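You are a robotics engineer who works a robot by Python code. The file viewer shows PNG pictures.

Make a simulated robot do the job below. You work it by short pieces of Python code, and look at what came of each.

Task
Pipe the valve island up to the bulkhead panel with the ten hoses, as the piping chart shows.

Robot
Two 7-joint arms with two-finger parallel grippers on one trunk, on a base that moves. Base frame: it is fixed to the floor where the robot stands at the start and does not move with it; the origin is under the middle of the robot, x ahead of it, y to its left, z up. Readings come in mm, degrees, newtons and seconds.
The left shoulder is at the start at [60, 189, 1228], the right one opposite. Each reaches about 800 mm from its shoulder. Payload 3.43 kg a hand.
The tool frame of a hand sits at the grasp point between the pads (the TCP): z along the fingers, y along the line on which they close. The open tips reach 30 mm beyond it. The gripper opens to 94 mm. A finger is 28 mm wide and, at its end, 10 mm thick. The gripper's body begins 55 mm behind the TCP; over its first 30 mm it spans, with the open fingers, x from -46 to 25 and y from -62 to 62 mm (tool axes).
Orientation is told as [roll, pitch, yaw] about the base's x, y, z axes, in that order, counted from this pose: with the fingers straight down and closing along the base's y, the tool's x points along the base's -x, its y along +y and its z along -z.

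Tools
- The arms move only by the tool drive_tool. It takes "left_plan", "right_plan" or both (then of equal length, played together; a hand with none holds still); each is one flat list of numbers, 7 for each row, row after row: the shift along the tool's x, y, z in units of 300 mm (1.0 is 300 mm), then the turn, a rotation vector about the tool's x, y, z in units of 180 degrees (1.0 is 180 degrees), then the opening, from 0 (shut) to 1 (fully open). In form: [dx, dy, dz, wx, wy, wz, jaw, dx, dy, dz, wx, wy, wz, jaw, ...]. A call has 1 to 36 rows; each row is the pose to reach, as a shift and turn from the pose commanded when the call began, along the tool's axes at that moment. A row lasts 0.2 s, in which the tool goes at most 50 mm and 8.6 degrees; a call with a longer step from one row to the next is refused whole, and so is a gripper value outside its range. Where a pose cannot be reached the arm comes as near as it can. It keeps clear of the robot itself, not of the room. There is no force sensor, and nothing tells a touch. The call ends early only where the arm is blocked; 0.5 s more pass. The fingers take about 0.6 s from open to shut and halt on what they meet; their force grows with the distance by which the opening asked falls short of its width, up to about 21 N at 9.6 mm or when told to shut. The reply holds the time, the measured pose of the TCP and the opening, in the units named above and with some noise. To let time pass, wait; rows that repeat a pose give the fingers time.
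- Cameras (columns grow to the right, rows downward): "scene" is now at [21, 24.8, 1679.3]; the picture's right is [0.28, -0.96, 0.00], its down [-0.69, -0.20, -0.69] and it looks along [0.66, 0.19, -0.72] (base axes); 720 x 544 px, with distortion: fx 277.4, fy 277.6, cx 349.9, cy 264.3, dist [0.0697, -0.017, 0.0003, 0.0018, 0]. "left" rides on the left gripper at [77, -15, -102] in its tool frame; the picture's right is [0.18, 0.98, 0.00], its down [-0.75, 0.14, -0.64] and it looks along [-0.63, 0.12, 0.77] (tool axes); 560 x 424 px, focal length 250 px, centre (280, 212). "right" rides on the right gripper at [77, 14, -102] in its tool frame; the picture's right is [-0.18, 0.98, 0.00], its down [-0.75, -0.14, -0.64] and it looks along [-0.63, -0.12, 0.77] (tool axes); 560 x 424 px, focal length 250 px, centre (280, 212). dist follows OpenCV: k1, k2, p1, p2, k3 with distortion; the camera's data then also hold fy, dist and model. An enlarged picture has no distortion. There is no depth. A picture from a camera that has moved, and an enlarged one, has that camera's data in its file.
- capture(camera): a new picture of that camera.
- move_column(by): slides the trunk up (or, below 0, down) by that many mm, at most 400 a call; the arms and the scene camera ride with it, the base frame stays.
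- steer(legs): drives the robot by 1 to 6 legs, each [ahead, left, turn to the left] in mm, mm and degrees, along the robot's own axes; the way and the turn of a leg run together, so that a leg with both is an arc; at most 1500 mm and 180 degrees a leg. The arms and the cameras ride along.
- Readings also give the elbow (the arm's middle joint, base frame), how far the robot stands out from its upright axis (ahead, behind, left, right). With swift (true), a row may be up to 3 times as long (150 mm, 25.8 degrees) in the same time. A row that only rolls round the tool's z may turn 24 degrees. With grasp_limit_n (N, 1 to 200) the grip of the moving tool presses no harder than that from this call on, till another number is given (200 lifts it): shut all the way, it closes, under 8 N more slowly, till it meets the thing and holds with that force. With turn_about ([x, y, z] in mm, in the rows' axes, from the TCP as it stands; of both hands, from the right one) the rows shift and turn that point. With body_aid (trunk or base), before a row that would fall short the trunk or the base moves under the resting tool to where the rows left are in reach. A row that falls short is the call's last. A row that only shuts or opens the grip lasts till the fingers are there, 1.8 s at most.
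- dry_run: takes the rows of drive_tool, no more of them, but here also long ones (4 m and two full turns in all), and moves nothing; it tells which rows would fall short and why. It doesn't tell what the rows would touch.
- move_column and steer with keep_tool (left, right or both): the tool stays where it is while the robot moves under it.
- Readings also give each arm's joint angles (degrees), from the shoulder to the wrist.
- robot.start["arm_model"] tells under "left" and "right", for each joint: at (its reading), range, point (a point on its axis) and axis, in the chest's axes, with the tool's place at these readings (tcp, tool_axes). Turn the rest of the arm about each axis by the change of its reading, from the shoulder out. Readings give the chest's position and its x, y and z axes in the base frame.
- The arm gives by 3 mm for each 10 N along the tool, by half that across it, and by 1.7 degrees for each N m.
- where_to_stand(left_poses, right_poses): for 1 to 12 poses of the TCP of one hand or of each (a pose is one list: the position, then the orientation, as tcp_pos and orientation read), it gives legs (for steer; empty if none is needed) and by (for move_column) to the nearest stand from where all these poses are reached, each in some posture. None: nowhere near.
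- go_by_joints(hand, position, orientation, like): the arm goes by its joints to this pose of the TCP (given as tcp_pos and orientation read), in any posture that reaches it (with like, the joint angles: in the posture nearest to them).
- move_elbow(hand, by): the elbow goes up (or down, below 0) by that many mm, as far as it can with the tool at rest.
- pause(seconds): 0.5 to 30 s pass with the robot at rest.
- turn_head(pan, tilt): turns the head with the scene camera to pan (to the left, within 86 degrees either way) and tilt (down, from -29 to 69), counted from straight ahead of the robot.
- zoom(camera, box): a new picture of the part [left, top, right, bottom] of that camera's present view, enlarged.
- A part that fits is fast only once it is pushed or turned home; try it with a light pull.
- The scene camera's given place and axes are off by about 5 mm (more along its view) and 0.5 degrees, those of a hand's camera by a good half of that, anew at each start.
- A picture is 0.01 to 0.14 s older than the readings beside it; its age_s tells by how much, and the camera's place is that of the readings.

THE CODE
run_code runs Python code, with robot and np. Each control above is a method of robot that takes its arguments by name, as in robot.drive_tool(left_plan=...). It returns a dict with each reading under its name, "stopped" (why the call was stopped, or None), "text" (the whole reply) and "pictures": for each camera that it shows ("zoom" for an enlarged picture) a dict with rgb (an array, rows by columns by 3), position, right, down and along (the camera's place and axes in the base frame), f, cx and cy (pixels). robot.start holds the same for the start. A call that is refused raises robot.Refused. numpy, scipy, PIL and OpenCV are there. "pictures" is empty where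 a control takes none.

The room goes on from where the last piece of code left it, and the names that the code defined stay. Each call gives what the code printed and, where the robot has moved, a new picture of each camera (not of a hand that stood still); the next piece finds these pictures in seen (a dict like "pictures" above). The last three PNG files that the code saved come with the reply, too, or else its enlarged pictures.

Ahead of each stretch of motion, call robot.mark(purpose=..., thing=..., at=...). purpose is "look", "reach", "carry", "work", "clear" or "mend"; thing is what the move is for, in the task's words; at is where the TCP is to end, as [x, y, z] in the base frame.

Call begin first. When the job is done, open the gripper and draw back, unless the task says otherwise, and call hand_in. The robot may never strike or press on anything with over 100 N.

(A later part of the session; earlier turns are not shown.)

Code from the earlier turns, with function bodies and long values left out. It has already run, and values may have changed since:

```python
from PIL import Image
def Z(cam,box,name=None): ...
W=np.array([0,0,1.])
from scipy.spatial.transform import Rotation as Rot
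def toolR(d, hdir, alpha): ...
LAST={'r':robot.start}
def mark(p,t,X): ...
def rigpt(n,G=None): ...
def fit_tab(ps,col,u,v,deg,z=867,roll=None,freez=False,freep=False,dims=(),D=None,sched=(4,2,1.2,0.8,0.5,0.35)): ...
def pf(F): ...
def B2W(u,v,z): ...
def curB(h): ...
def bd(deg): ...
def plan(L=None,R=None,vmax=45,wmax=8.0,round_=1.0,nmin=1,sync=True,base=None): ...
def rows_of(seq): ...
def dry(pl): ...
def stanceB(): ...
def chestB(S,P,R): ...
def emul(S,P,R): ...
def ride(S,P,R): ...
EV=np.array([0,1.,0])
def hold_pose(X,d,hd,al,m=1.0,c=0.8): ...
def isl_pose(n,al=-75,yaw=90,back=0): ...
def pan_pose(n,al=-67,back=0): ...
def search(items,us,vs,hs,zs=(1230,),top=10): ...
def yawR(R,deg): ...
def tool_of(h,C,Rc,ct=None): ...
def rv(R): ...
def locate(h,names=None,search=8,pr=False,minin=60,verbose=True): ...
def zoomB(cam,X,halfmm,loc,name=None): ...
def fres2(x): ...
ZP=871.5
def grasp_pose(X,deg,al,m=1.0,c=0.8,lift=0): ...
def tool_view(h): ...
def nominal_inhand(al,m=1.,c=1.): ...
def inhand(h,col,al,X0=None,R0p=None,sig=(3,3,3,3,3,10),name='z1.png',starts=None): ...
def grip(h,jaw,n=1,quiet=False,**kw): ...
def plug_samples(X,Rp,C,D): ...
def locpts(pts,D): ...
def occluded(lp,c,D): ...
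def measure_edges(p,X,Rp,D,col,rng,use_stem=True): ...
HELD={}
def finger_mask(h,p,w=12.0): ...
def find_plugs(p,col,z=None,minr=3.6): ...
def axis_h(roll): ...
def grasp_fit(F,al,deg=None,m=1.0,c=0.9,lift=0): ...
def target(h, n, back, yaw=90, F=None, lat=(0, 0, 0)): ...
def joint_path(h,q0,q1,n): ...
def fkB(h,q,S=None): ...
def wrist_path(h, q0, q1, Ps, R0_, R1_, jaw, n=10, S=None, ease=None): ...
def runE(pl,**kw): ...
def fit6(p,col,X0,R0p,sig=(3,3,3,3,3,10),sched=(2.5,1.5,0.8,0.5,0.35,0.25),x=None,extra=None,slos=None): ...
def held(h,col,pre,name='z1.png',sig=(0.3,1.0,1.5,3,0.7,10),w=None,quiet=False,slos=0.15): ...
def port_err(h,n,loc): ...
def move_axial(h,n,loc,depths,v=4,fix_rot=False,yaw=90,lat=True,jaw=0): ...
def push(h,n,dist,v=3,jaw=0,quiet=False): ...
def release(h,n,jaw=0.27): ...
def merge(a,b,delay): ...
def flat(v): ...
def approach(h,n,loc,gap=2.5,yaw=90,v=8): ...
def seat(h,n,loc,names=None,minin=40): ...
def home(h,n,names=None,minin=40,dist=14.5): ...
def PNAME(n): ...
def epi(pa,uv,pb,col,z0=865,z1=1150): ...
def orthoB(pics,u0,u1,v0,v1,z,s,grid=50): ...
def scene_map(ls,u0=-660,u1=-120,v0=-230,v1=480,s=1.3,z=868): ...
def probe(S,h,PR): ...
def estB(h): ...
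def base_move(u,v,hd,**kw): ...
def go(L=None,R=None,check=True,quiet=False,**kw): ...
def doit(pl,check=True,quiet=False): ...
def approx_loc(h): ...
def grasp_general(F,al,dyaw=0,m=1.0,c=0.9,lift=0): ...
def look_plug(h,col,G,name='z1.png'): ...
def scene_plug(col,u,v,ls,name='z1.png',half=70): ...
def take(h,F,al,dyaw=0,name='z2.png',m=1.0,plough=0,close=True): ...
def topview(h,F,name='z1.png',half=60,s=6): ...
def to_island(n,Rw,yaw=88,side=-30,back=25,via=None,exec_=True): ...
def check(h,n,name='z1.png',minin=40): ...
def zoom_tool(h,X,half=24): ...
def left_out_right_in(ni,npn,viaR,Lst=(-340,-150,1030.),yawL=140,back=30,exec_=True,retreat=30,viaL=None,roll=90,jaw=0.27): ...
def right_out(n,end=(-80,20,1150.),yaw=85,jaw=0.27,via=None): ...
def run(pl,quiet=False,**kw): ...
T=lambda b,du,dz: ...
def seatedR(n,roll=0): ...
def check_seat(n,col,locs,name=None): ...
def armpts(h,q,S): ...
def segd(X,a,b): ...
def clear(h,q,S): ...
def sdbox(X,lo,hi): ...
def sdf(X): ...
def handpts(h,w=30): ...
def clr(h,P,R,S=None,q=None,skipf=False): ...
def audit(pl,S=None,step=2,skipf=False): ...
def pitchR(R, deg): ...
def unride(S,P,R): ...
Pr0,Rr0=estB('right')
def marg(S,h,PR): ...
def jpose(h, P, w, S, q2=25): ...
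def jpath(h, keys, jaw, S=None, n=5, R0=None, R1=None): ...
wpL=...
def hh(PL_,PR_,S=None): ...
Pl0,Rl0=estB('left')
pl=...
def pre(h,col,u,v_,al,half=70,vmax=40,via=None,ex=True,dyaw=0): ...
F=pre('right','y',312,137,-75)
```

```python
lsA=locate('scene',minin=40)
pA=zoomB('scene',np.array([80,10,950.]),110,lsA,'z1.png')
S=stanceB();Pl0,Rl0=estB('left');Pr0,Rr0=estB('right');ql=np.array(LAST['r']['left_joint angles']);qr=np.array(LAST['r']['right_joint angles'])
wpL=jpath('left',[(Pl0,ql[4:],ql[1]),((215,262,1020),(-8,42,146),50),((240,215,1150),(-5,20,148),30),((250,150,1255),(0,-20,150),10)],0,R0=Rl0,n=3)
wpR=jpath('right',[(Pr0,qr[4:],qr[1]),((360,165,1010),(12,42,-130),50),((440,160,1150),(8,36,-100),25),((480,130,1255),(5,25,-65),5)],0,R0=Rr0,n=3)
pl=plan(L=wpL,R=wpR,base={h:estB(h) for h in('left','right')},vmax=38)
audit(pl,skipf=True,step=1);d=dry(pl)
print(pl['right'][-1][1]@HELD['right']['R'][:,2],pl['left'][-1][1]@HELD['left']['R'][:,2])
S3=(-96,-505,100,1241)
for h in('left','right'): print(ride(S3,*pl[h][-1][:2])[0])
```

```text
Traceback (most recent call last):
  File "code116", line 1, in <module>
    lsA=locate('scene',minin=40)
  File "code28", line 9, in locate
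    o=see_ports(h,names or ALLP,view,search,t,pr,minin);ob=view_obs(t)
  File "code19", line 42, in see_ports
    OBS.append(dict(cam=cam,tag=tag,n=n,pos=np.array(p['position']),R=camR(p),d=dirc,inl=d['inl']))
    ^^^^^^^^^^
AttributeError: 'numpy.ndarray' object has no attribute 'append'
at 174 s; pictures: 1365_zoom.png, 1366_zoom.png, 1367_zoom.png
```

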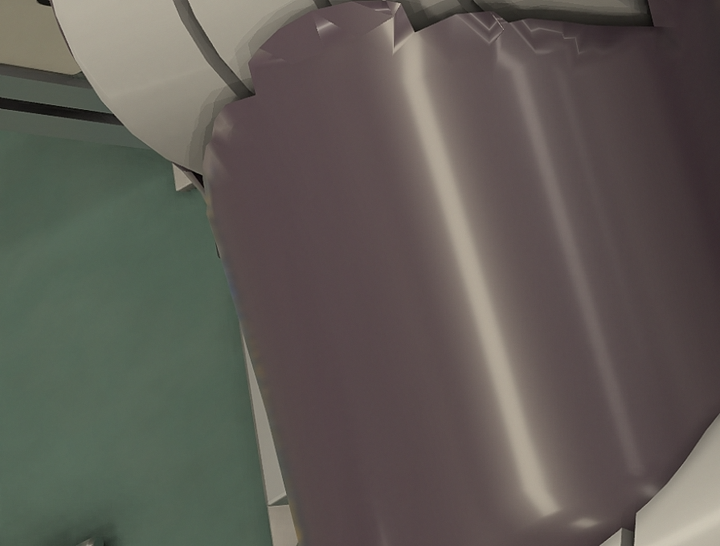

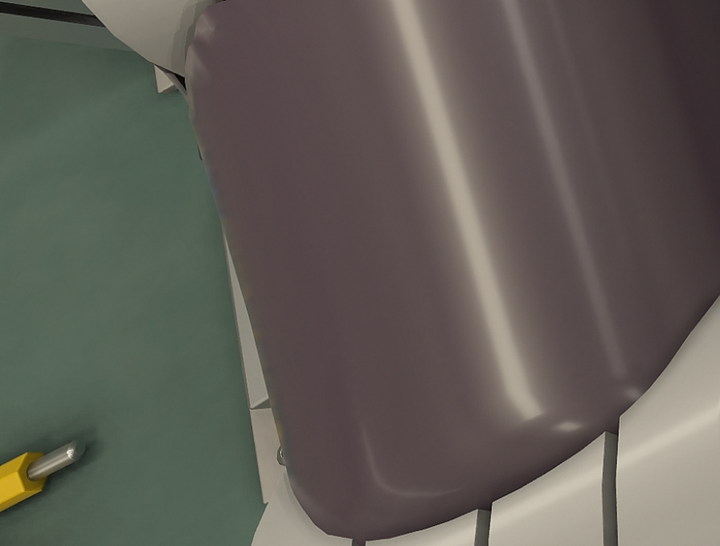

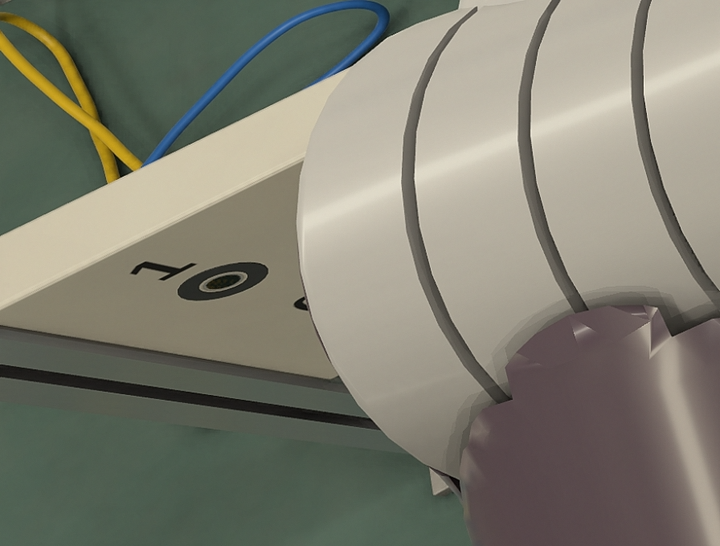

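```python
OBS=[]
import dis,types
def gl(code):
    s={i.argval for i in dis.get_instructions(code) if i.opname=='LOAD_GLOBAL'}
    for c_ in code.co_consts:
        if isinstance(c_,types.CodeType): s|=gl(c_)
    return s
use={}
for k,f_ in list(globals().items()):
    if isinstance(f_,types.FunctionType) and f_.__module__==base_move.__module__:
        for n_ in gl(f_.__code__):
            if n_ in globals() and not callable(globals()[n_]) and not isinstance(globals()[n_],types.ModuleType): use.setdefault(n_,[]).append(k)
print({k:v_[:4] for k,v_ in use.items()})
S=stanceB();Pl0,Rl0=estB('left');Pr0,Rr0=estB('right');ql=np.array(LAST['r']['left_joint angles']);qr=np.array(LAST['r']['right_joint angles'])
wpL=jpath('left',[(Pl0,ql[4:],ql[1]),((215,262,1020),(-8,42,146),50),((240,215,1150),(-5,20,148),30),((250,150,1255),(0,-20,150),10)],0,R0=Rl0,n=3)
wpR=jpath('right',[(Pr0,qr[4:],qr[1]),((360,165,1010),(12,42,-130),50),((440,160,1150),(8,36,-100),25),((480,130,1255),(5,25,-65),5)],0,R0=Rr0,n=3)
pl=plan(L=wpL,R=wpR,base={h:estB(h) for h in('left','right')},vmax=38)
audit(pl,skipf=True,step=1);d=dry(pl)
print(pl['right'][-1][1]@HELD['right']['R'][:,2],pl['left'][-1][1]@HELD['left']['R'][:,2])
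S3=(-96,-505,100,1241)
for h in('left','right'): print(ride(S3,*pl[h][-1][:2])[0])
Image.fromarray(np.zeros((8,8,3),np.uint8)).save('z1.png')
```

```text
{'robot': ['Z', 'stand', 'drive_to', 'mark'], 'V': ['B2W', 'W2B', 'ortho', 'bdir'], 'ZOFF': ['B2W', 'W2B', 'chestB', 'emul'], 'U': ['B2W', 'W2B', 'ortho', 'bdir'], 'W': ['B2W', 'ortho', 'wrist_ok', 'evalst'], 'O': ['B2W', 'W2B', 'ortho'], 'R0': ['o2R', 'R2o'], 'st': ['pose'], 'AM': ['fk', 'ik', 'wrist_ok', 'wrist_fast'], 'ang': ['stand', 'to_chest', 'show', 'drive_to'], 'SG7': ['wrist_ok'], 'HO': ['evalst'], 'LAST': ['drive_to', 'curB', 'stanceB', 'grip'], 'seen': ['zoom_at'], 'PORT': ['see_ports'], 'OBS': ['see_ports', 'view_obs', 'clear'], 'GEO': ['rigpt'], 'BM': ['bundle', 'pnp', 'curB', 'locate'], 'DIM': ['draw_plug', 'fit_flat', 'fit_tab', 'fit6'], 'FC': ['fres'], 'CRT': ['fres', 'tool_of', 'fres2', 'tool_view'], 'FI': ['fres', 'fres2'], 'JAW': ['plan', 'run', 'grip', 'take'], 'EV': ['pan_pose', 'find_plugs', 'target', 'port_err'], 'CT': ['tool_of', 'tool_view', 'zoom_tool', 'approx_loc'], 'ALLP': ['locate'], 'TAG': ['locate'], 'CTN': ['locate'], 'HIST': ['locate'], 'FC2': ['fres2'], 'VIEW0': ['tool_view', 'approx_loc'], 'ZP': ['find_plugs', 'scene_plug', 'pre'], 'EU': ['find_plugs'], 'HELD': ['target', 'port_err', 'move_axial', 'take'], 'EST': ['runE', 'push', 'release', 'estB'], 'VN': ['PNAME'], 'PRE': ['take', 'check', 'left_out_right_in'], 'LOG': ['_run0'], 'cl_': ['sdf'], 'CM': ['sdf'], 'C0': ['sdf']}
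left 0:m6/p53 1:m8/p53 2:m11/p53 3:m13/p50 4:m17/p45 5:m22/p47 6:m25/p59 7:m25/p79 8:m24/p98 9:m23/c111 10:m21/c109 11:m16/c110 12:m11/c113 13:m6/c118
right 0:m7/t81 1:m9/p92 2:m11/c102 3:m13/c91 4:m15/c84 5:m16/c80 6:m17/c86 7:m18/c99 8:m20/c114 9:m21/c127 10:m23/c138 11:m25/c146 12:m25/c156 13:m22/c167
hand-hand min 26 at 0
dry 13 rows: every row is in reach
[-0.89  0.46  0.04] [-0.56 -0.16 -0.82]
[-301.86 -103.02 1254.  ]
[ -77.03  -50.57 1254.  ]
at 174 s; pictures: scene, z1.png
```

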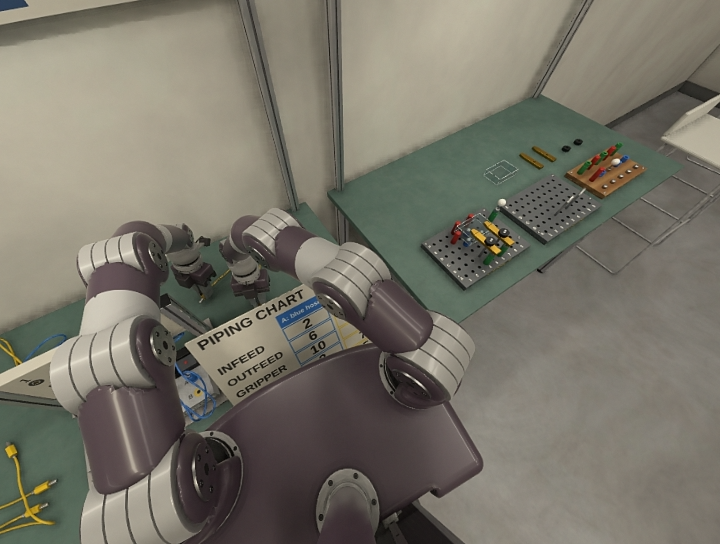

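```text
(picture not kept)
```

```python
mark('carry','yellow hose to '+PNAME('B5'),B2W(*target('left','B5',25,yaw=84)[0]))
r=runE(pl)
```

```text
left B [ 248.44  151.27 1253.2 ] o [-37.6, 46.4, 175.6] w 12.0 q [ -8. -19.  26. 133.  -0. -17. 150.]
right B [ 481.49  131.84 1254.8 ] o [-25.7, -15.8, 127.6] w 12.2 q [-12. -11.  26. 107.   5.  28. -65.]
base [ 320.78 -296.04] 81.9 chest z 1244.1 t 177.1 stopped None
  err left [-1.56  1.27 -1.8 ] [0.01 0.06 0.07]
  err right [ 1.49  1.84 -0.2 ] [-0.15 -0.11 -0.  ]
at 177 s; pictures: scene, right, left
```

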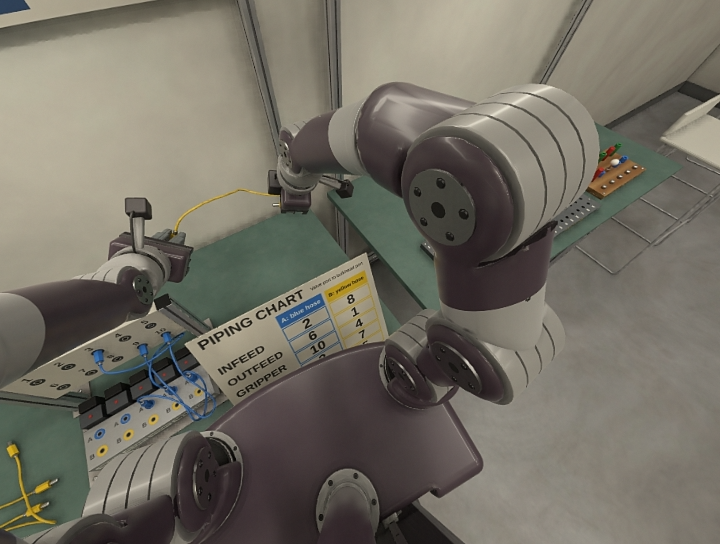

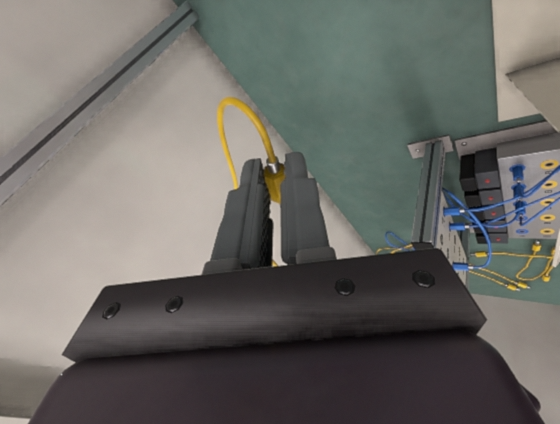

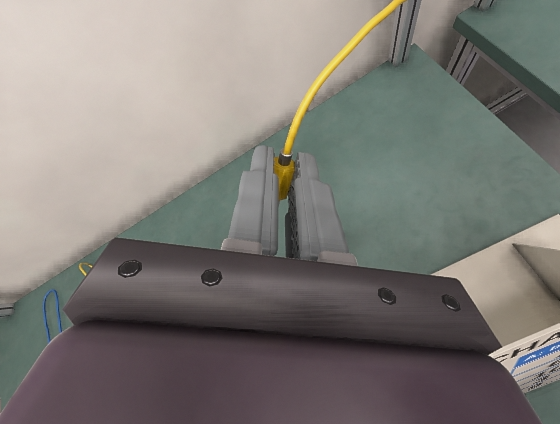

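```python
lsA=locate('scene',minin=40)
pA=zoomB('scene',np.array([80,10,950.]),110,lsA,'z1.png')
lrA=locate('right',minin=30)
pR=zoomB('right',np.array([80,10,950.]),130,lrA if lrA['C'] is not None else approx_loc('right'),'z2.png')
for yaw in(90,84,78):
    PRl=target('left','B5',-5,yaw=yaw)
    for S3 in((-96,-505,100,1241),(-70,-505,100,1241),(-50,-505,100,1241),(-96,-490,95,1241)):
        m,q=marg(S3,'left',PRl);m2,q2=marg(S3,'right',target('right','P5',-5));print(yaw,S3,int(m),np.round(q),clr('left',*PRl,S3,q,True),int(m2),np.round(q2))
```

```text
scene ['A1', 'B1', 'P1', 'P6', 'A2', 'B2', 'P2', 'P7', 'A3', 'B3', 'P3', 'P8', 'A4', 'B4', 'P4', 'P9', 'A5', 'B5', 'P5', 'P10'] rms 0.008 [ 3.68 -0.34 -2.96] [ 0.04 -0.2  -0.14]
right ['A1', 'B1', 'A2', 'B2', 'A3', 'B3', 'A4', 'A5'] rms 0.005 TCP [ 482.08  128.02 1255.72] | -reading [ 0.59 -3.82  0.92] [-0.05  0.19 -0.38] | -camgiven [ 2.58 -3.61  2.98] [-0.2  -0.23 -0.11]
90 (-96, -505, 100, 1241) 19 [-67.  86.  18.  46.  66. -65. 152.] (np.float64(4.621927915070554), 'chart') 21 [13. 50. -4. 86.  1. 33. -3.]
90 (-70, -505, 100, 1241) 17 [-66.  77.  35.  40.  64. -65. 154.] (np.float64(4.621927915070554), 'chart') 21 [10. 50. -4. 86. -0. 33.  1.]
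90 (-50, -505, 100, 1241) 13 [-64.  74.  37.  45.  61. -66. 159.] (np.float64(4.621927915070554), 'chart') 21 [ 7. 50. -4. 86. -1. 33.  4.]
90 (-96, -490, 95, 1241) 16 [-66.  80.  27.  47.  68. -67. 155.] (np.float64(4.621927915070554), 'chart') 21 [ 7. 50. -4. 86.  1. 33. -2.]
84 (-96, -505, 100, 1241) 16 [-66.  77.  37.  37.  58. -61. 155.] (np.float64(17.07202697445231), 'chart') 21 [13. 50. -4. 86.  1. 33. -3.]
84 (-70, -505, 100, 1241) 14 [-64.  71.  47.  35.  55. -62. 157.] (np.float64(17.07202697445231), 'chart') 21 [10. 50. -4. 86. -0. 33.  1.]
84 (-50, -505, 100, 1241) 10 [-62.  68.  49.  39.  52. -64. 161.] (np.float64(17.07202697445231), 'chart') 21 [ 7. 50. -4. 86. -1. 33.  4.]
84 (-96, -490, 95, 1241) 12 [-64.  71.  48.  33.  61. -64. 155.] (np.float64(17.07202697445231), 'chart') 21 [ 7. 50. -4. 86.  1. 33. -2.]
78 (-96, -505, 100, 1241) 10 [-64.  74.  38.  43.  48. -61. 161.] (np.float64(25.86234390245008), 'chart') 21 [13. 50. -4. 86.  1. 33. -3.]
78 (-70, -505, 100, 1241) 8 [-61.  68.  49.  40.  45. -62. 163.] (np.float64(25.86234390245008), 'chart') 21 [10. 50. -4. 86. -0. 33.  1.]
78 (-50, -505, 100, 1241) 6 [-60.  65.  53.  42.  42. -63. 166.] (np.float64(25.86234390245008), 'chart') 21 [ 7. 50. -4. 86. -1. 33.  4.]
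78 (-96, -490, 95, 1241) 10 [-62.  68.  49.  40.  51. -63. 162.] (np.float64(25.86234390245008), 'chart') 21 [ 7. 50. -4. 86.  1. 33. -2.]
at 177 s; pictures: z1.png, z2.png
```

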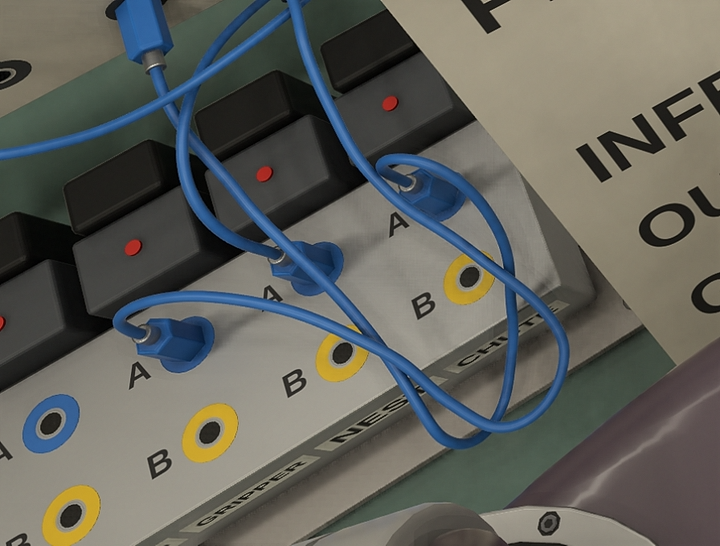

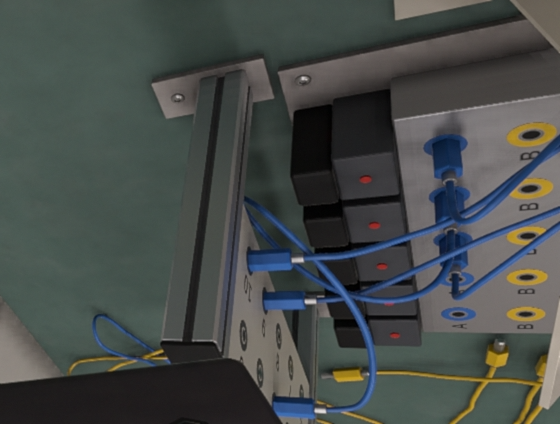

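```python
r=base_move(-96,-505,100)
ls=locate('scene',minin=40)
pB=zoomB('scene',np.array([80,10,950.]),110,ls,'z1.png')
```

```text
left B [-300.15 -103.32 1251.8 ] o [-37.4, 46.4, -166.3] w 12.0 q [ -8. -19.  26. 133.  -0. -17. 150.]
right B [ -73.49  -47.8  1253.3 ] o [-25.8, -16.0, 145.8] w 12.2 q [-12. -11.  26. 107.   5.  28. -65.]
base [ -89.01 -506.45] 99.8 chest z 1243.9 t 180.5 stopped None
scene ['A1', 'B1', 'P6', 'A2', 'B2', 'P7', 'A3', 'B3', 'P3', 'P8', 'A4', 'B4', 'P4', 'P9', 'A5', 'B5', 'P10'] rms 0.007 [ 1.29  2.29 -3.08] [ 0.1  -0.16 -0.14]
at 181 s; pictures: scene, right, left, z1.png
```

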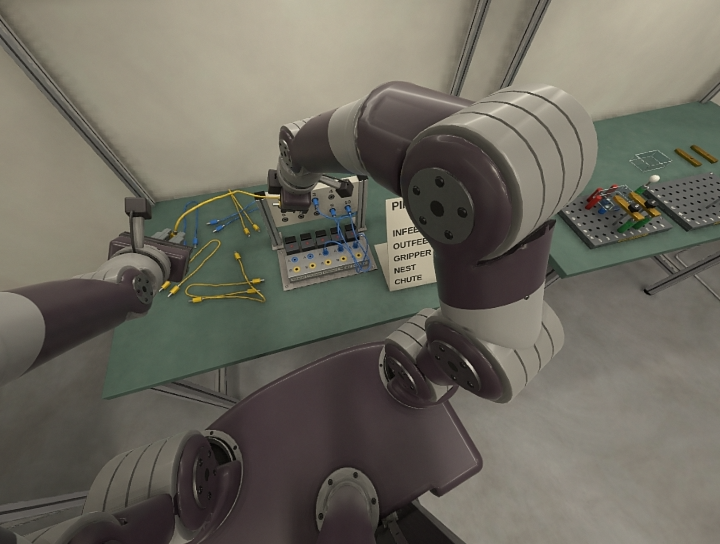

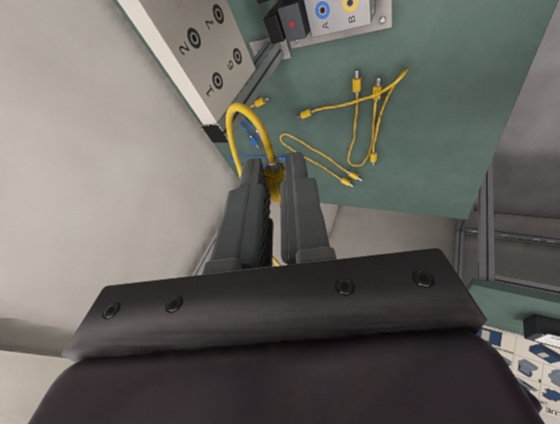

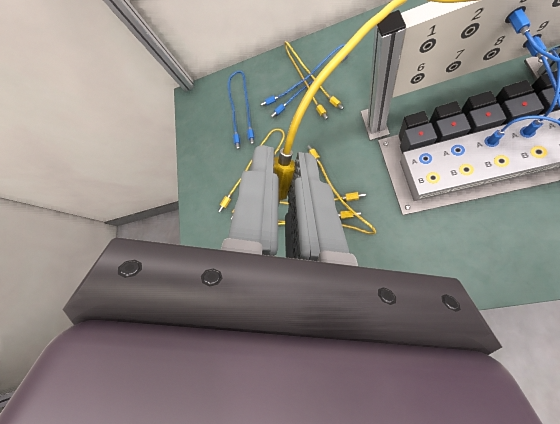

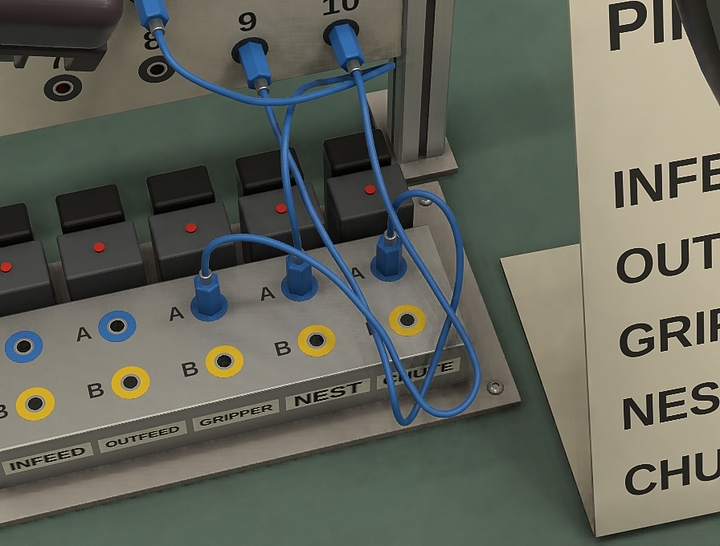

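```python
strands={'L3a(A3->apex)':[(230,238),(280,246),(320,266),(350,295),(378,345),(400,385),(420,405),(445,415)],
'L3b(apex->P10)':[(468,402),(476,378),(462,340),(440,305),(415,262),(392,215),(375,160)],
'L1a(P9->apex)':[(290,160),(320,220),(352,280),(375,335),(392,390),(405,422)],
'L1b(apex->A5)':[(425,390),(445,340),(458,290),(460,240),(445,205),(420,192)]}
for k,pts_ in strands.items():
    print(k)
    for uv in pts_: print('  ',uv,[tuple(int(a) for a in x) for x in epi(pB,uv,pA,'b',870,1030)])
```

```text
L3a(A3->apex)
   (230, 238) [(10, -5, 1025), (14, 27, 982), (16, 37, 969), (21, 75, 918), (22, 78, 913), (24, 95, 891)]
   (280, 246) [(36, 7, 994), (40, 24, 970), (44, 48, 938), (46, 57, 925)]
   (320, 266) [(57, 9, 966), (62, 29, 938), (72, 71, 877)]
   (350, 295) [(70, -6, 956), (72, 2, 944), (84, 48, 875)]
   (378, 345) [(79, -27, 935)]
   (400, 385) [(84, -55, 935), (87, -46, 920)]
   (420, 405) [(92, -66, 929), (94, -58, 916), (96, -53, 906), (98, -48, 899)]
   (445, 415) [(107, -64, 909), (109, -59, 900), (110, -56, 896), (110, -55, 894), (111, -55, 893), (113, -49, 882)]
L3b(apex->P10)
   (468, 402) [(115, -74, 936), (119, -65, 920), (122, -56, 904)]
   (476, 378) [(116, -78, 965), (129, -48, 914)]
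   (462, 340) [(107, -76, 1000), (111, -68, 987), (121, -42, 944), (122, -39, 940), (127, -28, 921)]
   (440, 305) [(103, -52, 998), (120, -9, 931), (123, -1, 919)]
   (415, 262) [(95, -34, 1012), (97, -28, 1004), (111, 11, 947), (115, 23, 929)]
   (392, 215) [(92, -4, 1014), (103, 32, 965), (105, 37, 958), (107, 45, 948)]
   (375, 160) [(101, 58, 981)]
L1a(P9->apex)
   (290, 160) [(54, 57, 998), (57, 68, 983), (70, 132, 904)]
   (320, 220) [(55, -6, 1025), (57, 6, 1009), (63, 28, 980), (65, 36, 969), (76, 82, 907)]
   (352, 280) [(71, -6, 969), (74, 4, 954), (87, 53, 882)]
   (375, 335) [(79, -24, 939)]
   (392, 390) [(80, -52, 927), (83, -42, 911)]
   (405, 422) [(88, -53, 892), (91, -45, 877)]
L1b(apex->A5)
   (425, 390) [(93, -68, 947), (96, -59, 931), (103, -41, 900)]
   (445, 340) [(102, -67, 989), (105, -60, 978), (118, -25, 921), (121, -18, 909)]
   (458, 290) [(110, -58, 1017), (126, -17, 954), (129, -8, 941)]
   (460, 240) [(127, -10, 989), (133, 6, 966)]
   (445, 205) [(123, 3, 1003), (127, 14, 988), (128, 19, 982)]
   (420, 192) [(114, 19, 997), (115, 23, 992), (118, 29, 983)]
at 181 s; pictures: none, as the robot has not moved
```

```python
def to_island(n,Rw,yaw=88,side=-30,back=25,via=None,exec_=True,lat=(0,0,0),w_mid=None):
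    Pl0,Rl0=estB('left');q0=np.array(LAST['r']['left_joint angles'])
    Pi,Ri=target('left',n,back,yaw=yaw,lat=lat);Pa=Pi+np.array([side,-12,45]);Pb=Pi+np.array([side*0.7,-5,6])
    m_,q1=marg(stanceB(),'left',(Pa,Ri));print('margin',m_,q1)
    mid=[(Pl0+Pa)/2+np.array([0,-15,15])] if via is None else via
    if w_mid is None: wp=wrist_path('left',q0,q1,[Pl0]+mid+[Pa],Rl0,Ri,0)
    else: wp=jpath('left',[(Pl0,q0[4:],q0[1]),(mid[0],w_mid,(q0[1]+q1[1])/2),(Pa,q1[4:],q1[1])],0,R0=Rl0,R1=Ri)
    pl=plan(L=wp+[(Pb,Ri,0,20),(Pi,Ri,0,12)],R=Rw,vmax=35,base={h:estB(h) for h in('left','right')},sync=False)
    audit(pl,skipf=True);print('max ends apart',max(np.linalg.norm(a[0]+a[1]@(HELD['left']['X']-31*HELD['left']['R'][:,2])-b[0]-b[1]@(HELD['right']['X']-31*HELD['right']['R'][:,2])) for a,b in zip(pl['left'],pl['right'])))
    d=dry(pl)
    if exec_ and 'every row' in d['text']:
        mark('carry','hose to '+PNAME(n),B2W(*Pi));runE(pl);return True
    return False
Rw=[(np.array([70,20,1240.]),toolR(bd(112),W,-75),0,22),(np.array([195,100,1205.]),toolR(bd(60),W,-75),0,20)]
to_island('B5',Rw,yaw=82,side=-3,lat=(-8,0,0),exec_=False,via=[np.array([-90,-70,1150.])])
```

```text
margin 16.95347312010739 [-64.64  50.    62.58  36.95  56.07 -59.72 154.46]
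left 0:m6/p349 2:m10/p324 4:m16/p293 6:m21/p261 8:m23/i233 10:m28/c177 12:m26/c116 14:m17/c54 16:m13/c31 17:m14/c28
right 0:m23/c263 2:m23/c249 4:m20/c224 6:m14/c196 8:m8/c175 10:m8/c161 12:m8/c150 14:m6/c142 16:m3/c135 17:m3/c135
hand-hand min 93 at 8
max ends apart 250.89002915998472
dry 17 rows: every row is in reach
at 181 s; pictures: scene
```

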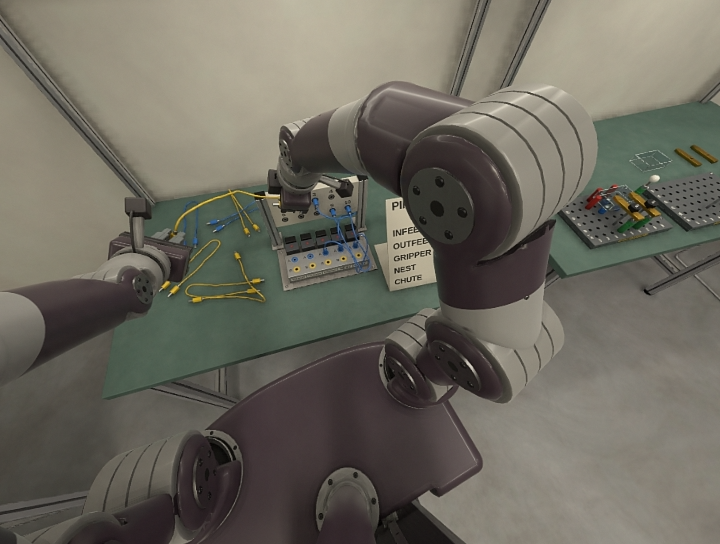

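```python
Rw=[(np.array([70,20,1240.]),toolR(bd(112),W,-75),0,22),(np.array([190,92,1200.]),toolR(bd(60),W,-75),0,20)]
if to_island('B5',Rw,yaw=82,side=-3,lat=(-8,0,0),via=[np.array([-90,-70,1150.])]):
    ll=check('left','B5')
    ls=locate('scene',minin=40,verbose=False)
    if ls['C'] is not None: zoomB('scene',np.array([100,10,980.]),140,ls,'z2.png')
    Z('left',[140,60,440,287],'z3.png')
```

```text
margin 16.95347312010739 [-64.64  50.    62.58  36.95  56.07 -59.72 154.46]
left 0:m6/p349 2:m10/p324 4:m16/p293 6:m21/p261 8:m23/i233 10:m28/c177 12:m26/c116 14:m17/c54 16:m13/c31 17:m14/c28
right 0:m23/c263 2:m23/c249 4:m20/c226 6:m15/c198 8:m9/c177 10:m8/c161 12:m9/c148 14:m8/c138 16:m5/c129 17:m5/c129
hand-hand min 90 at 8
max ends apart 241.87958649310687
dry 17 rows: every row is in reach
left B [ 92.88 -22.29 955.6 ] o [-1.4, 79.0, -130.5] w 12.0 q [-64.  72.  28.  58.  52. -65. 163.]
right B [ 188.98   94.36 1198.8 ] o [-0.3, -14.8, 28.5] w 12.2 q [19. 27. 16. 72. -7. 51. 25.]
base [ -89.01 -506.45] 99.8 chest z 1245.5 t 185.1 stopped None
  err left [ 0.36  3.33 -0.5 ] [-0.02  0.1   0.27]
  err right [-1.02  2.36 -1.2 ] [-0.32 -0.15 -0.18]
held left dx [-0.1   0.56  0.27 -3.06 -0.01 -0.03] X [-15.76  -0.1   29.48] tip [-30.62  -0.1   31.57] alpha -82.0 med 0.016 n 82 score 66
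left ['A2', 'B2', 'A3', 'B3', 'A4', 'B4', 'P10'] rms 0.010 TCP [ 93.25 -24.57 956.81] | -reading [ 0.37 -2.29  1.21] [ 0.14 -0.09 -0.7 ] | -camgiven [ 1.05 -3.03  0.84] [-0.14 -0.13 -0.59]
port B5 tip lateral [-7.27  0.43  0.  ] depth -10.80 tilt [-2.78  0.61  0.  ]
at 185 s; pictures: scene, right, left, z1.png, z2.png, z3.png
```

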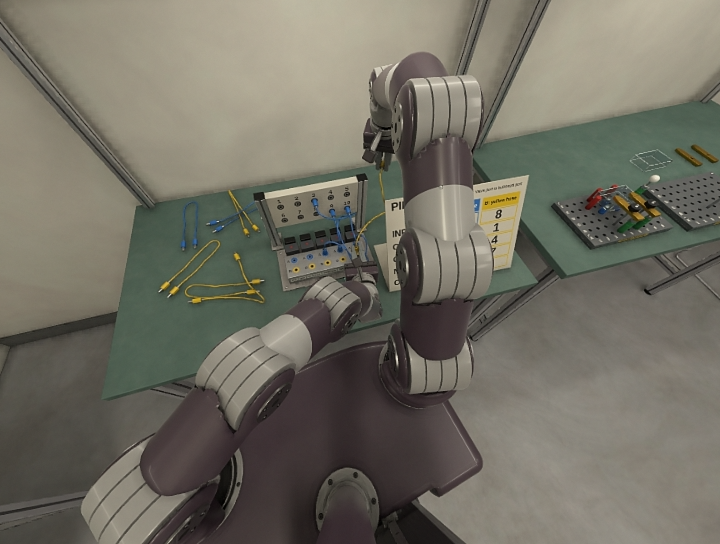

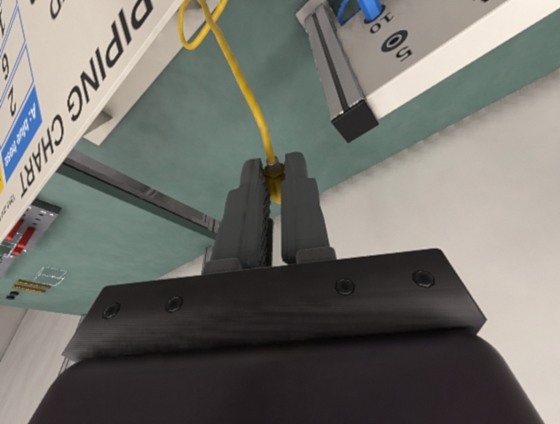

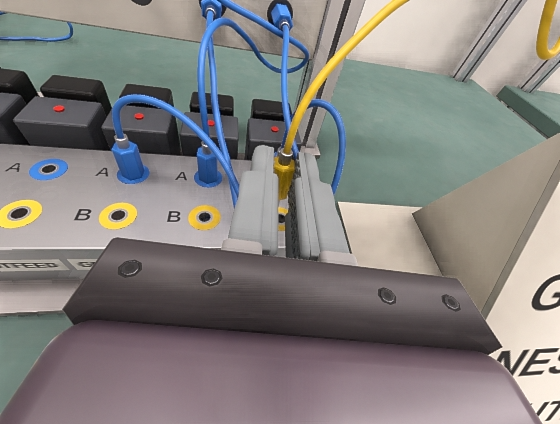

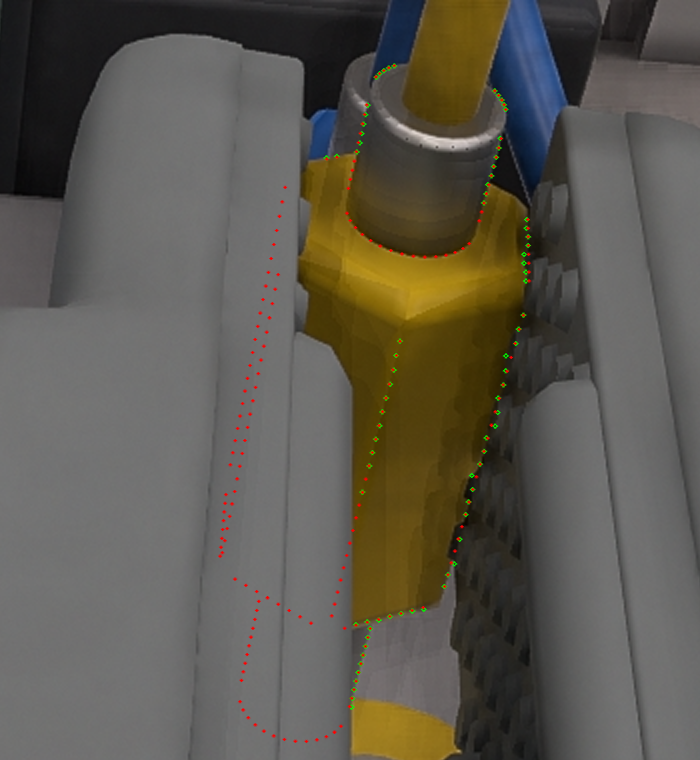

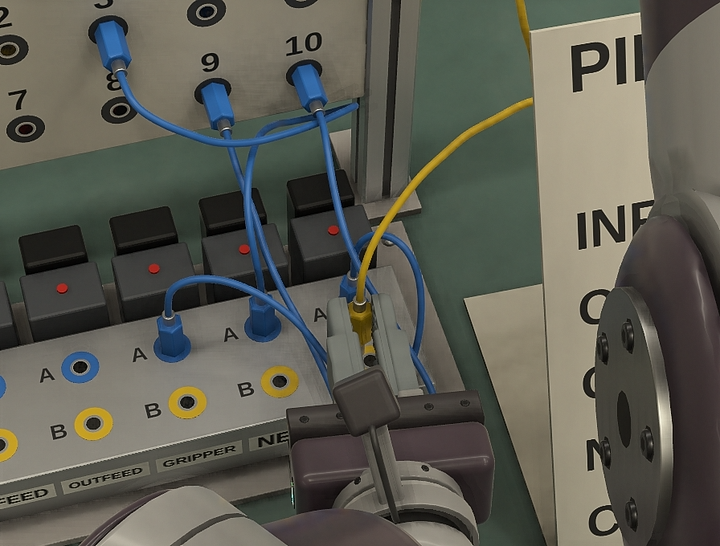

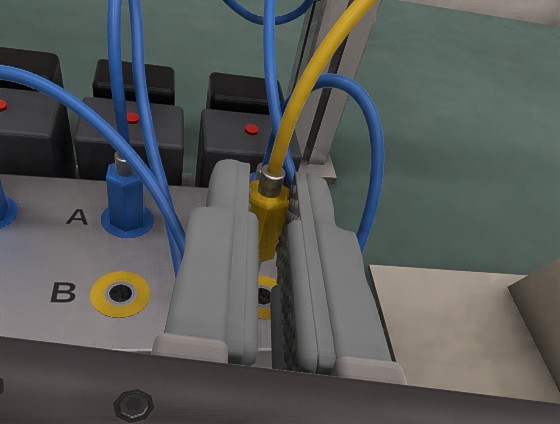

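```python
def align(h,n,loc,steps,v=4,rot=1.0):
    # steps: [(depth, share of the lateral error left)]; turns the plug square to the port about its tip
    F=HELD[h];D=EV if n[0]=='P' else -W;tip=loc['P']+loc['Rt']@F['tip'];e=tip-rigpt(n);el=e-(e@D)*D
    Rn=Rot.from_rotvec(rot*np.cross(loc['Rt']@F['R'][:,2],D)).as_matrix()@loc['Rt']
    wps=[(rigpt(n)+dep*D+s*el-Rn@F['tip'],Rn,0,v) for dep,s in steps]
    return plan(**{h[0].upper():wps},base={h:(loc['P'],loc['Rt'])},round_=0)
pl=align('left','B5',ll,[(-3.5,1),(-2.5,0)],v=5,rot=0.7)
mark('work','hose plug into port '+PNAME('B5'),B2W(*(pl['left'][-1][0]-17*W)));runE(pl,quiet=True)
ll=check('left','B5')
ls=locate('scene',minin=40,verbose=False)
if ls['C'] is not None: zoomB('scene',np.array([104,0,930.]),60,ls,'z2.png')
Z('left',[140,60,440,287],'z3.png');
```

```text
held left dx [-0.09  0.55  0.25 -2.93  0.05 -0.01] X [-15.75  -0.09  29.49] tip [-30.6   -0.07  31.61] alpha -81.9 med 0.014 n 83 score 67
left ['A2', 'A3', 'B3', 'A4', 'B4'] rms 0.006 TCP [100.54 -25.77 948.3 ] | -reading [ 1.06 -1.88  1.9 ] [ 0.14 -0.06 -0.46] | -camgiven [ 1.08 -3.02  0.59] [ 0.05 -0.09 -0.54]
port B5 tip lateral [0.33 0.61 0.  ] depth -3.29 tilt [-0.52  0.04  0.  ]
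at 186 s; pictures: scene, left, z1.png, z2.png, z3.png
```

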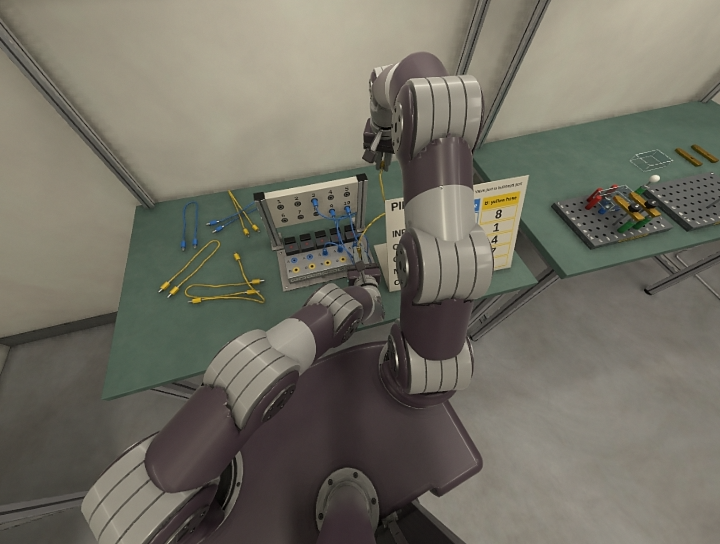

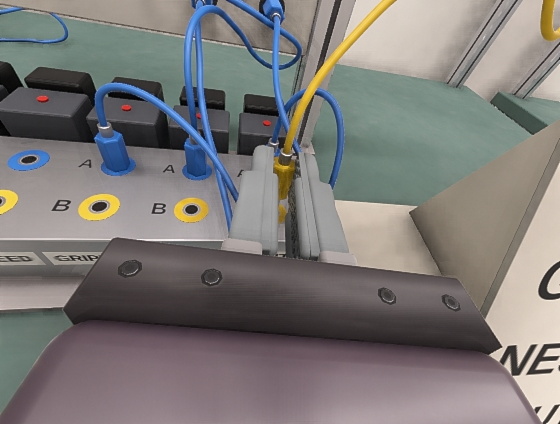

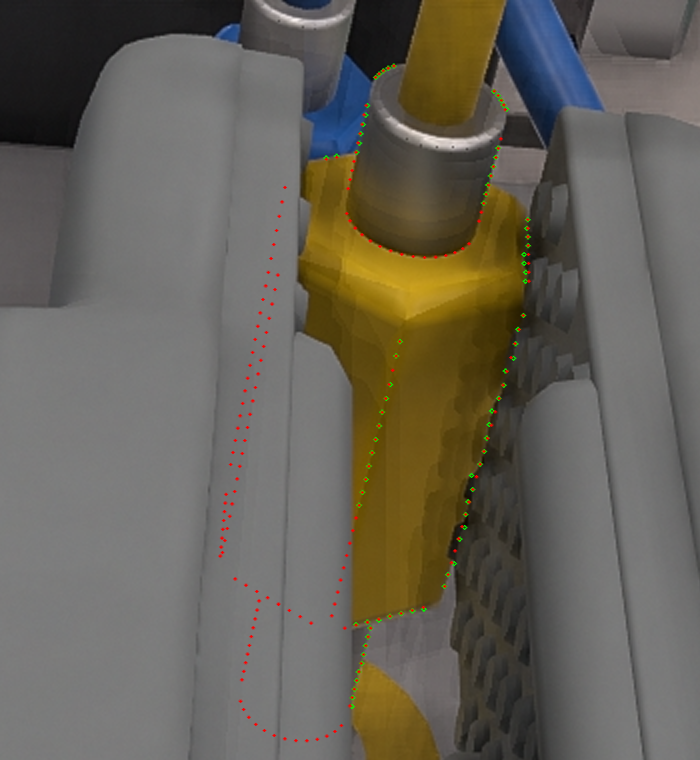

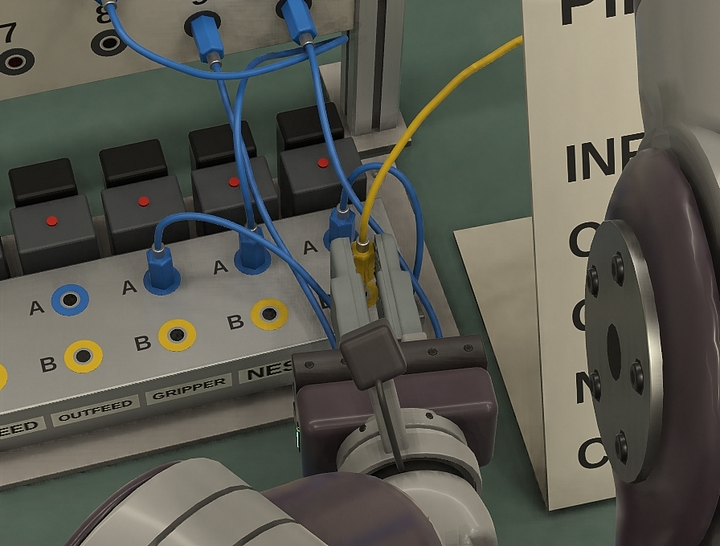

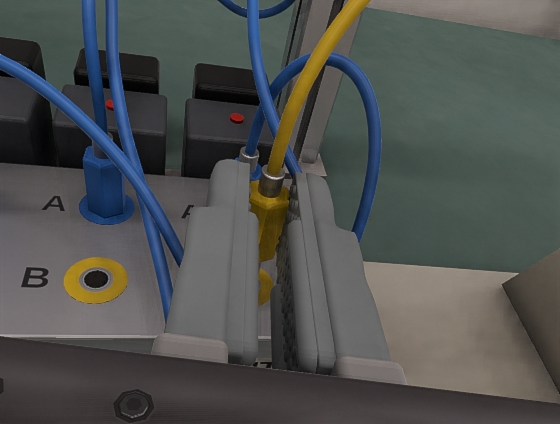

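```python
ll,ok=seat('left','B5',ll);print(ok)
Z('left',[140,60,440,287],'z3.png');
```

```text
left ['A2', 'A3', 'B3', 'A4', 'B4'] rms 0.008 TCP [100.32 -26.01 939.78] | -reading [ 0.29 -1.99  1.88] [ 0.25 -0.14 -0.54] | -camgiven [ 1.65 -3.89  1.2 ] [ 0.01 -0.05 -0.55]
port B5 tip lateral [0.22 0.62 0.  ] depth 5.03 tilt [-0.12 -0.15  0.  ]
left ['A2', 'A3', 'B3', 'A4', 'B4'] rms 0.048 TCP [100.31 -26.41 929.32] | -reading [ 1.63 -1.92  1.92] [ 0.19 -0.07 -0.62] | -camgiven [ 1.57 -2.67  1.62] [ 0.02 -0.05 -0.65]
port B5 tip lateral [0.19 0.66 0.  ] depth 15.14 tilt [ 0.6  -0.22  0.  ]
left ['A2', 'A3', 'B3', 'A4', 'B4'] rms 0.027 TCP [100.33 -25.82 930.  ] | -reading [ 1.27 -2.04  1.6 ] [ 0.36 -0.07 -0.52] | -camgiven [ 1.01 -3.84  2.31] [ 0.19 -0.05 -0.41]
port B5 tip lateral [0.11 0.52 0.  ] depth 15.04 tilt [-0.59  0.11  0.  ]
left B [ 99.07 -23.78 928.4 ] o [-0.6, 80.9, -129.9] w 12.0 q [-65.  80.  26.  52.  52. -66. 162.]
right B [ 190.87   93.76 1198.3 ] o [-0.2, -14.8, 28.5] w 12.2 q [19. 26. 16. 72. -7. 51. 25.]
base [ -88.92 -506.4 ] 99.8 chest z 1246.1 t 189.0 stopped None
True
at 189 s; pictures: scene, left, z3.png
```

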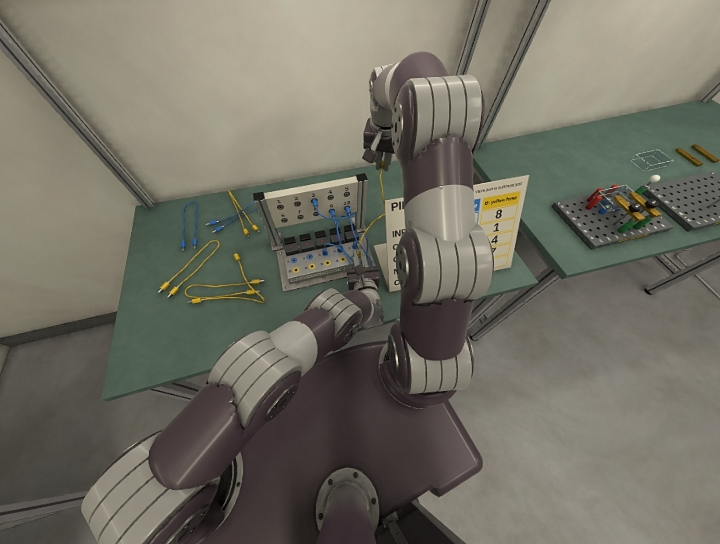

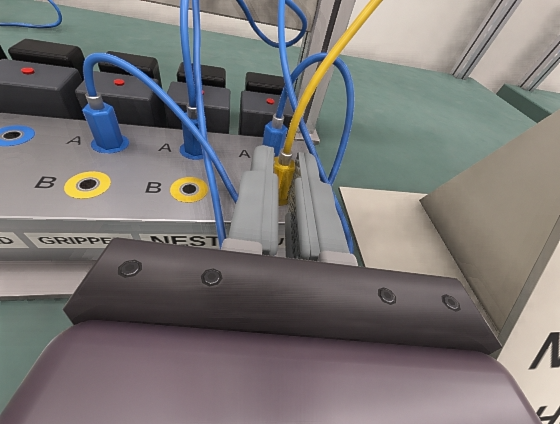

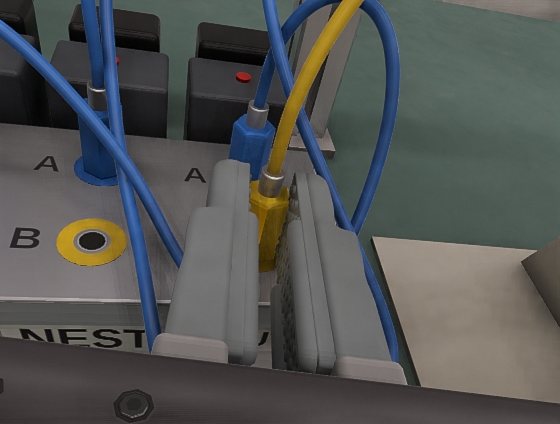

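```python
ls=locate('scene',minin=40)
im=scene_map(ls,-600,-160,-130,420,s=1.7);Image.fromarray(im).save('z1.png')
p=zoomB('scene',np.array([-420,-5,870.]),60,ls,'z2.png');print(np.round(find_plugs(p,'y'),1))
p=zoomB('scene',np.array([-280,-5,870.]),70,ls,'z3.png');print(np.round(find_plugs(p,'y'),1))
```

```text
scene ['A1', 'B1', 'P1', 'P6', 'A2', 'B2', 'P2', 'P7', 'A3', 'B3', 'P3', 'P8', 'A4', 'B4', 'P4', 'P9', 'A5', 'P5', 'P10'] rms 0.005 [ 0.91  2.36 -2.62] [ 0.07 -0.17 -0.14]
[[-482.    39.3  268.9  173.6]
 [-433.5   -3.7  176.7  437.1]
 [-373.5   -9.6  170.4  229.9]]
[[-228.8   11.2  349.1  415.4]
 [-246.7  -21.8  349.2  425.6]]
at 189 s; pictures: z1.png, z2.png, z3.png
```

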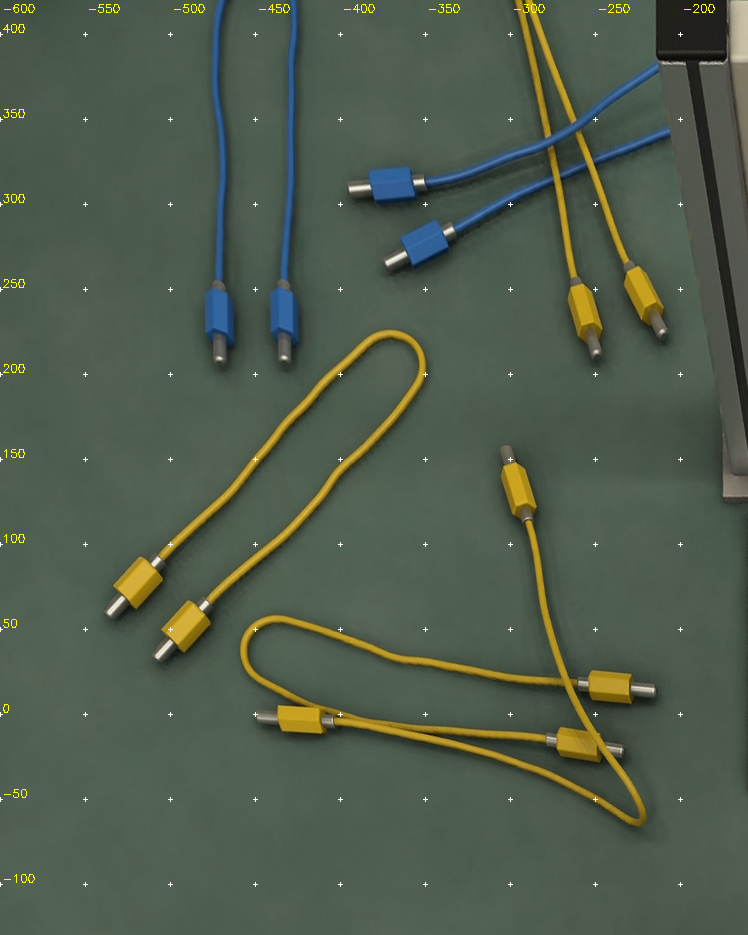

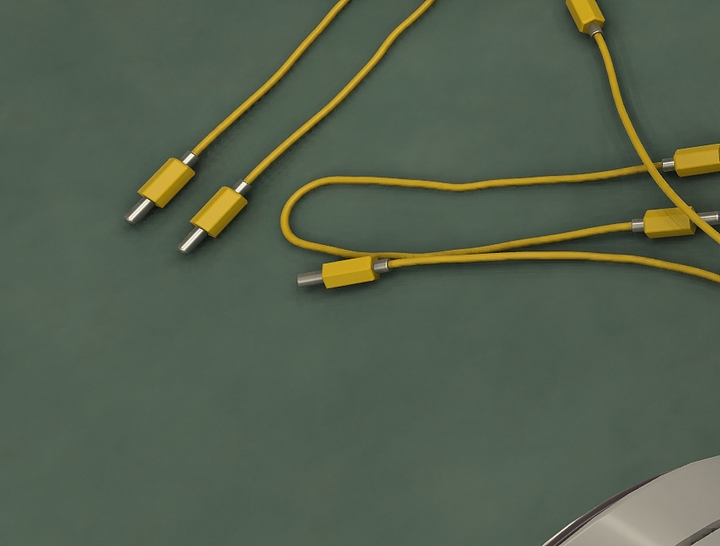

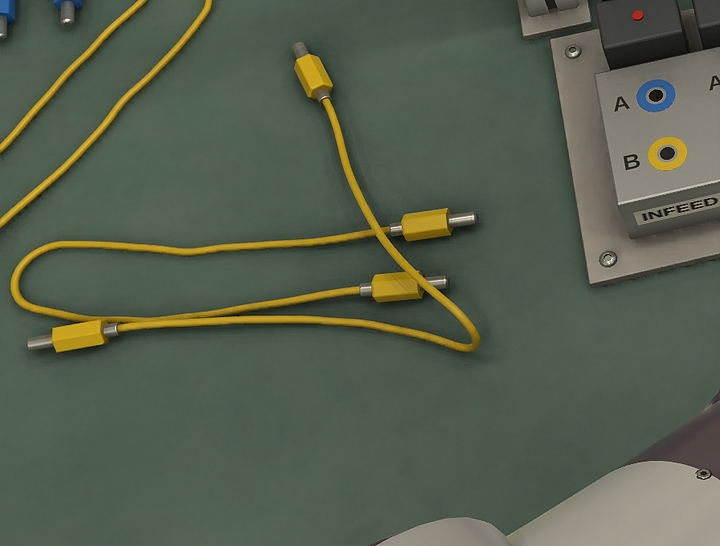

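```python
ok=left_out_right_in('B5','P5',viaR=[((50,-20,70),-18),((8,-14,18),0)],Lst=(-300,-165,1030.),yawL=165)
if ok:
    lr=check('right','P5')
    ls=locate('scene',minin=40,verbose=False)
    if ls['C'] is not None: zoomB('scene',np.array([100,40,980.]),150,ls,'z2.png')
```

```text
held right dx [ 0.34 -0.15  0.04  0.63  0.53  0.57] X [-14.58   0.34  30.62] tip [-29.03   0.48  34.61] alpha -74.5 med 0.032 n 72 score 51
[ 104.14   88.73 1079.45] (np.float64(28.14910873566612), array([11.72, 41.  ,  4.9 , 91.8 ,  0.82, 26.85, -2.07]))
dry 18 rows: every row is in reach
left B [-300.76 -167.78 1030.1 ] o [0.3, -11.9, 133.7] w 29.8 q [-15.  19.  29. 116. -40.  19. 119.]
right B [ 102.4    90.14 1076.3 ] o [-0.1, -15.3, 57.9] w 12.4 q [12. 30. 25. 80.  0. 29. -2.]
base [ -89.01 -506.45] 99.8 chest z 1247.2 t 194.4 stopped None
  err left [-0.76 -2.78  0.1 ] [-0.36 -0.02  0.2 ]
  err right [-1.73  1.41 -3.15] [-0.16 -0.09 -0.2 ]
held right dx [ 0.44 -0.11  0.08  0.52  0.45  4.34] X [-14.63   0.44  30.58] tip [-29.1    0.56  34.55] alpha -74.7 med 0.032 n 70 score 50
right ['P6', 'P2', 'P7', 'P3', 'P8', 'P4', 'P9'] rms 0.009 TCP [ 104.45   87.99 1080.42] | -reading [ 2.05 -2.14  4.12] [ 0.12 -0.06 -0.36] | -camgiven [ 2.73 -2.12  2.47] [ 0.  -0.1  0. ]
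port P5 tip lateral [0.67 0.   1.02] depth -15.71 tilt [ 0.07  0.   -0.63]
at 194 s; pictures: scene, right, left, z1.png, z2.png
```

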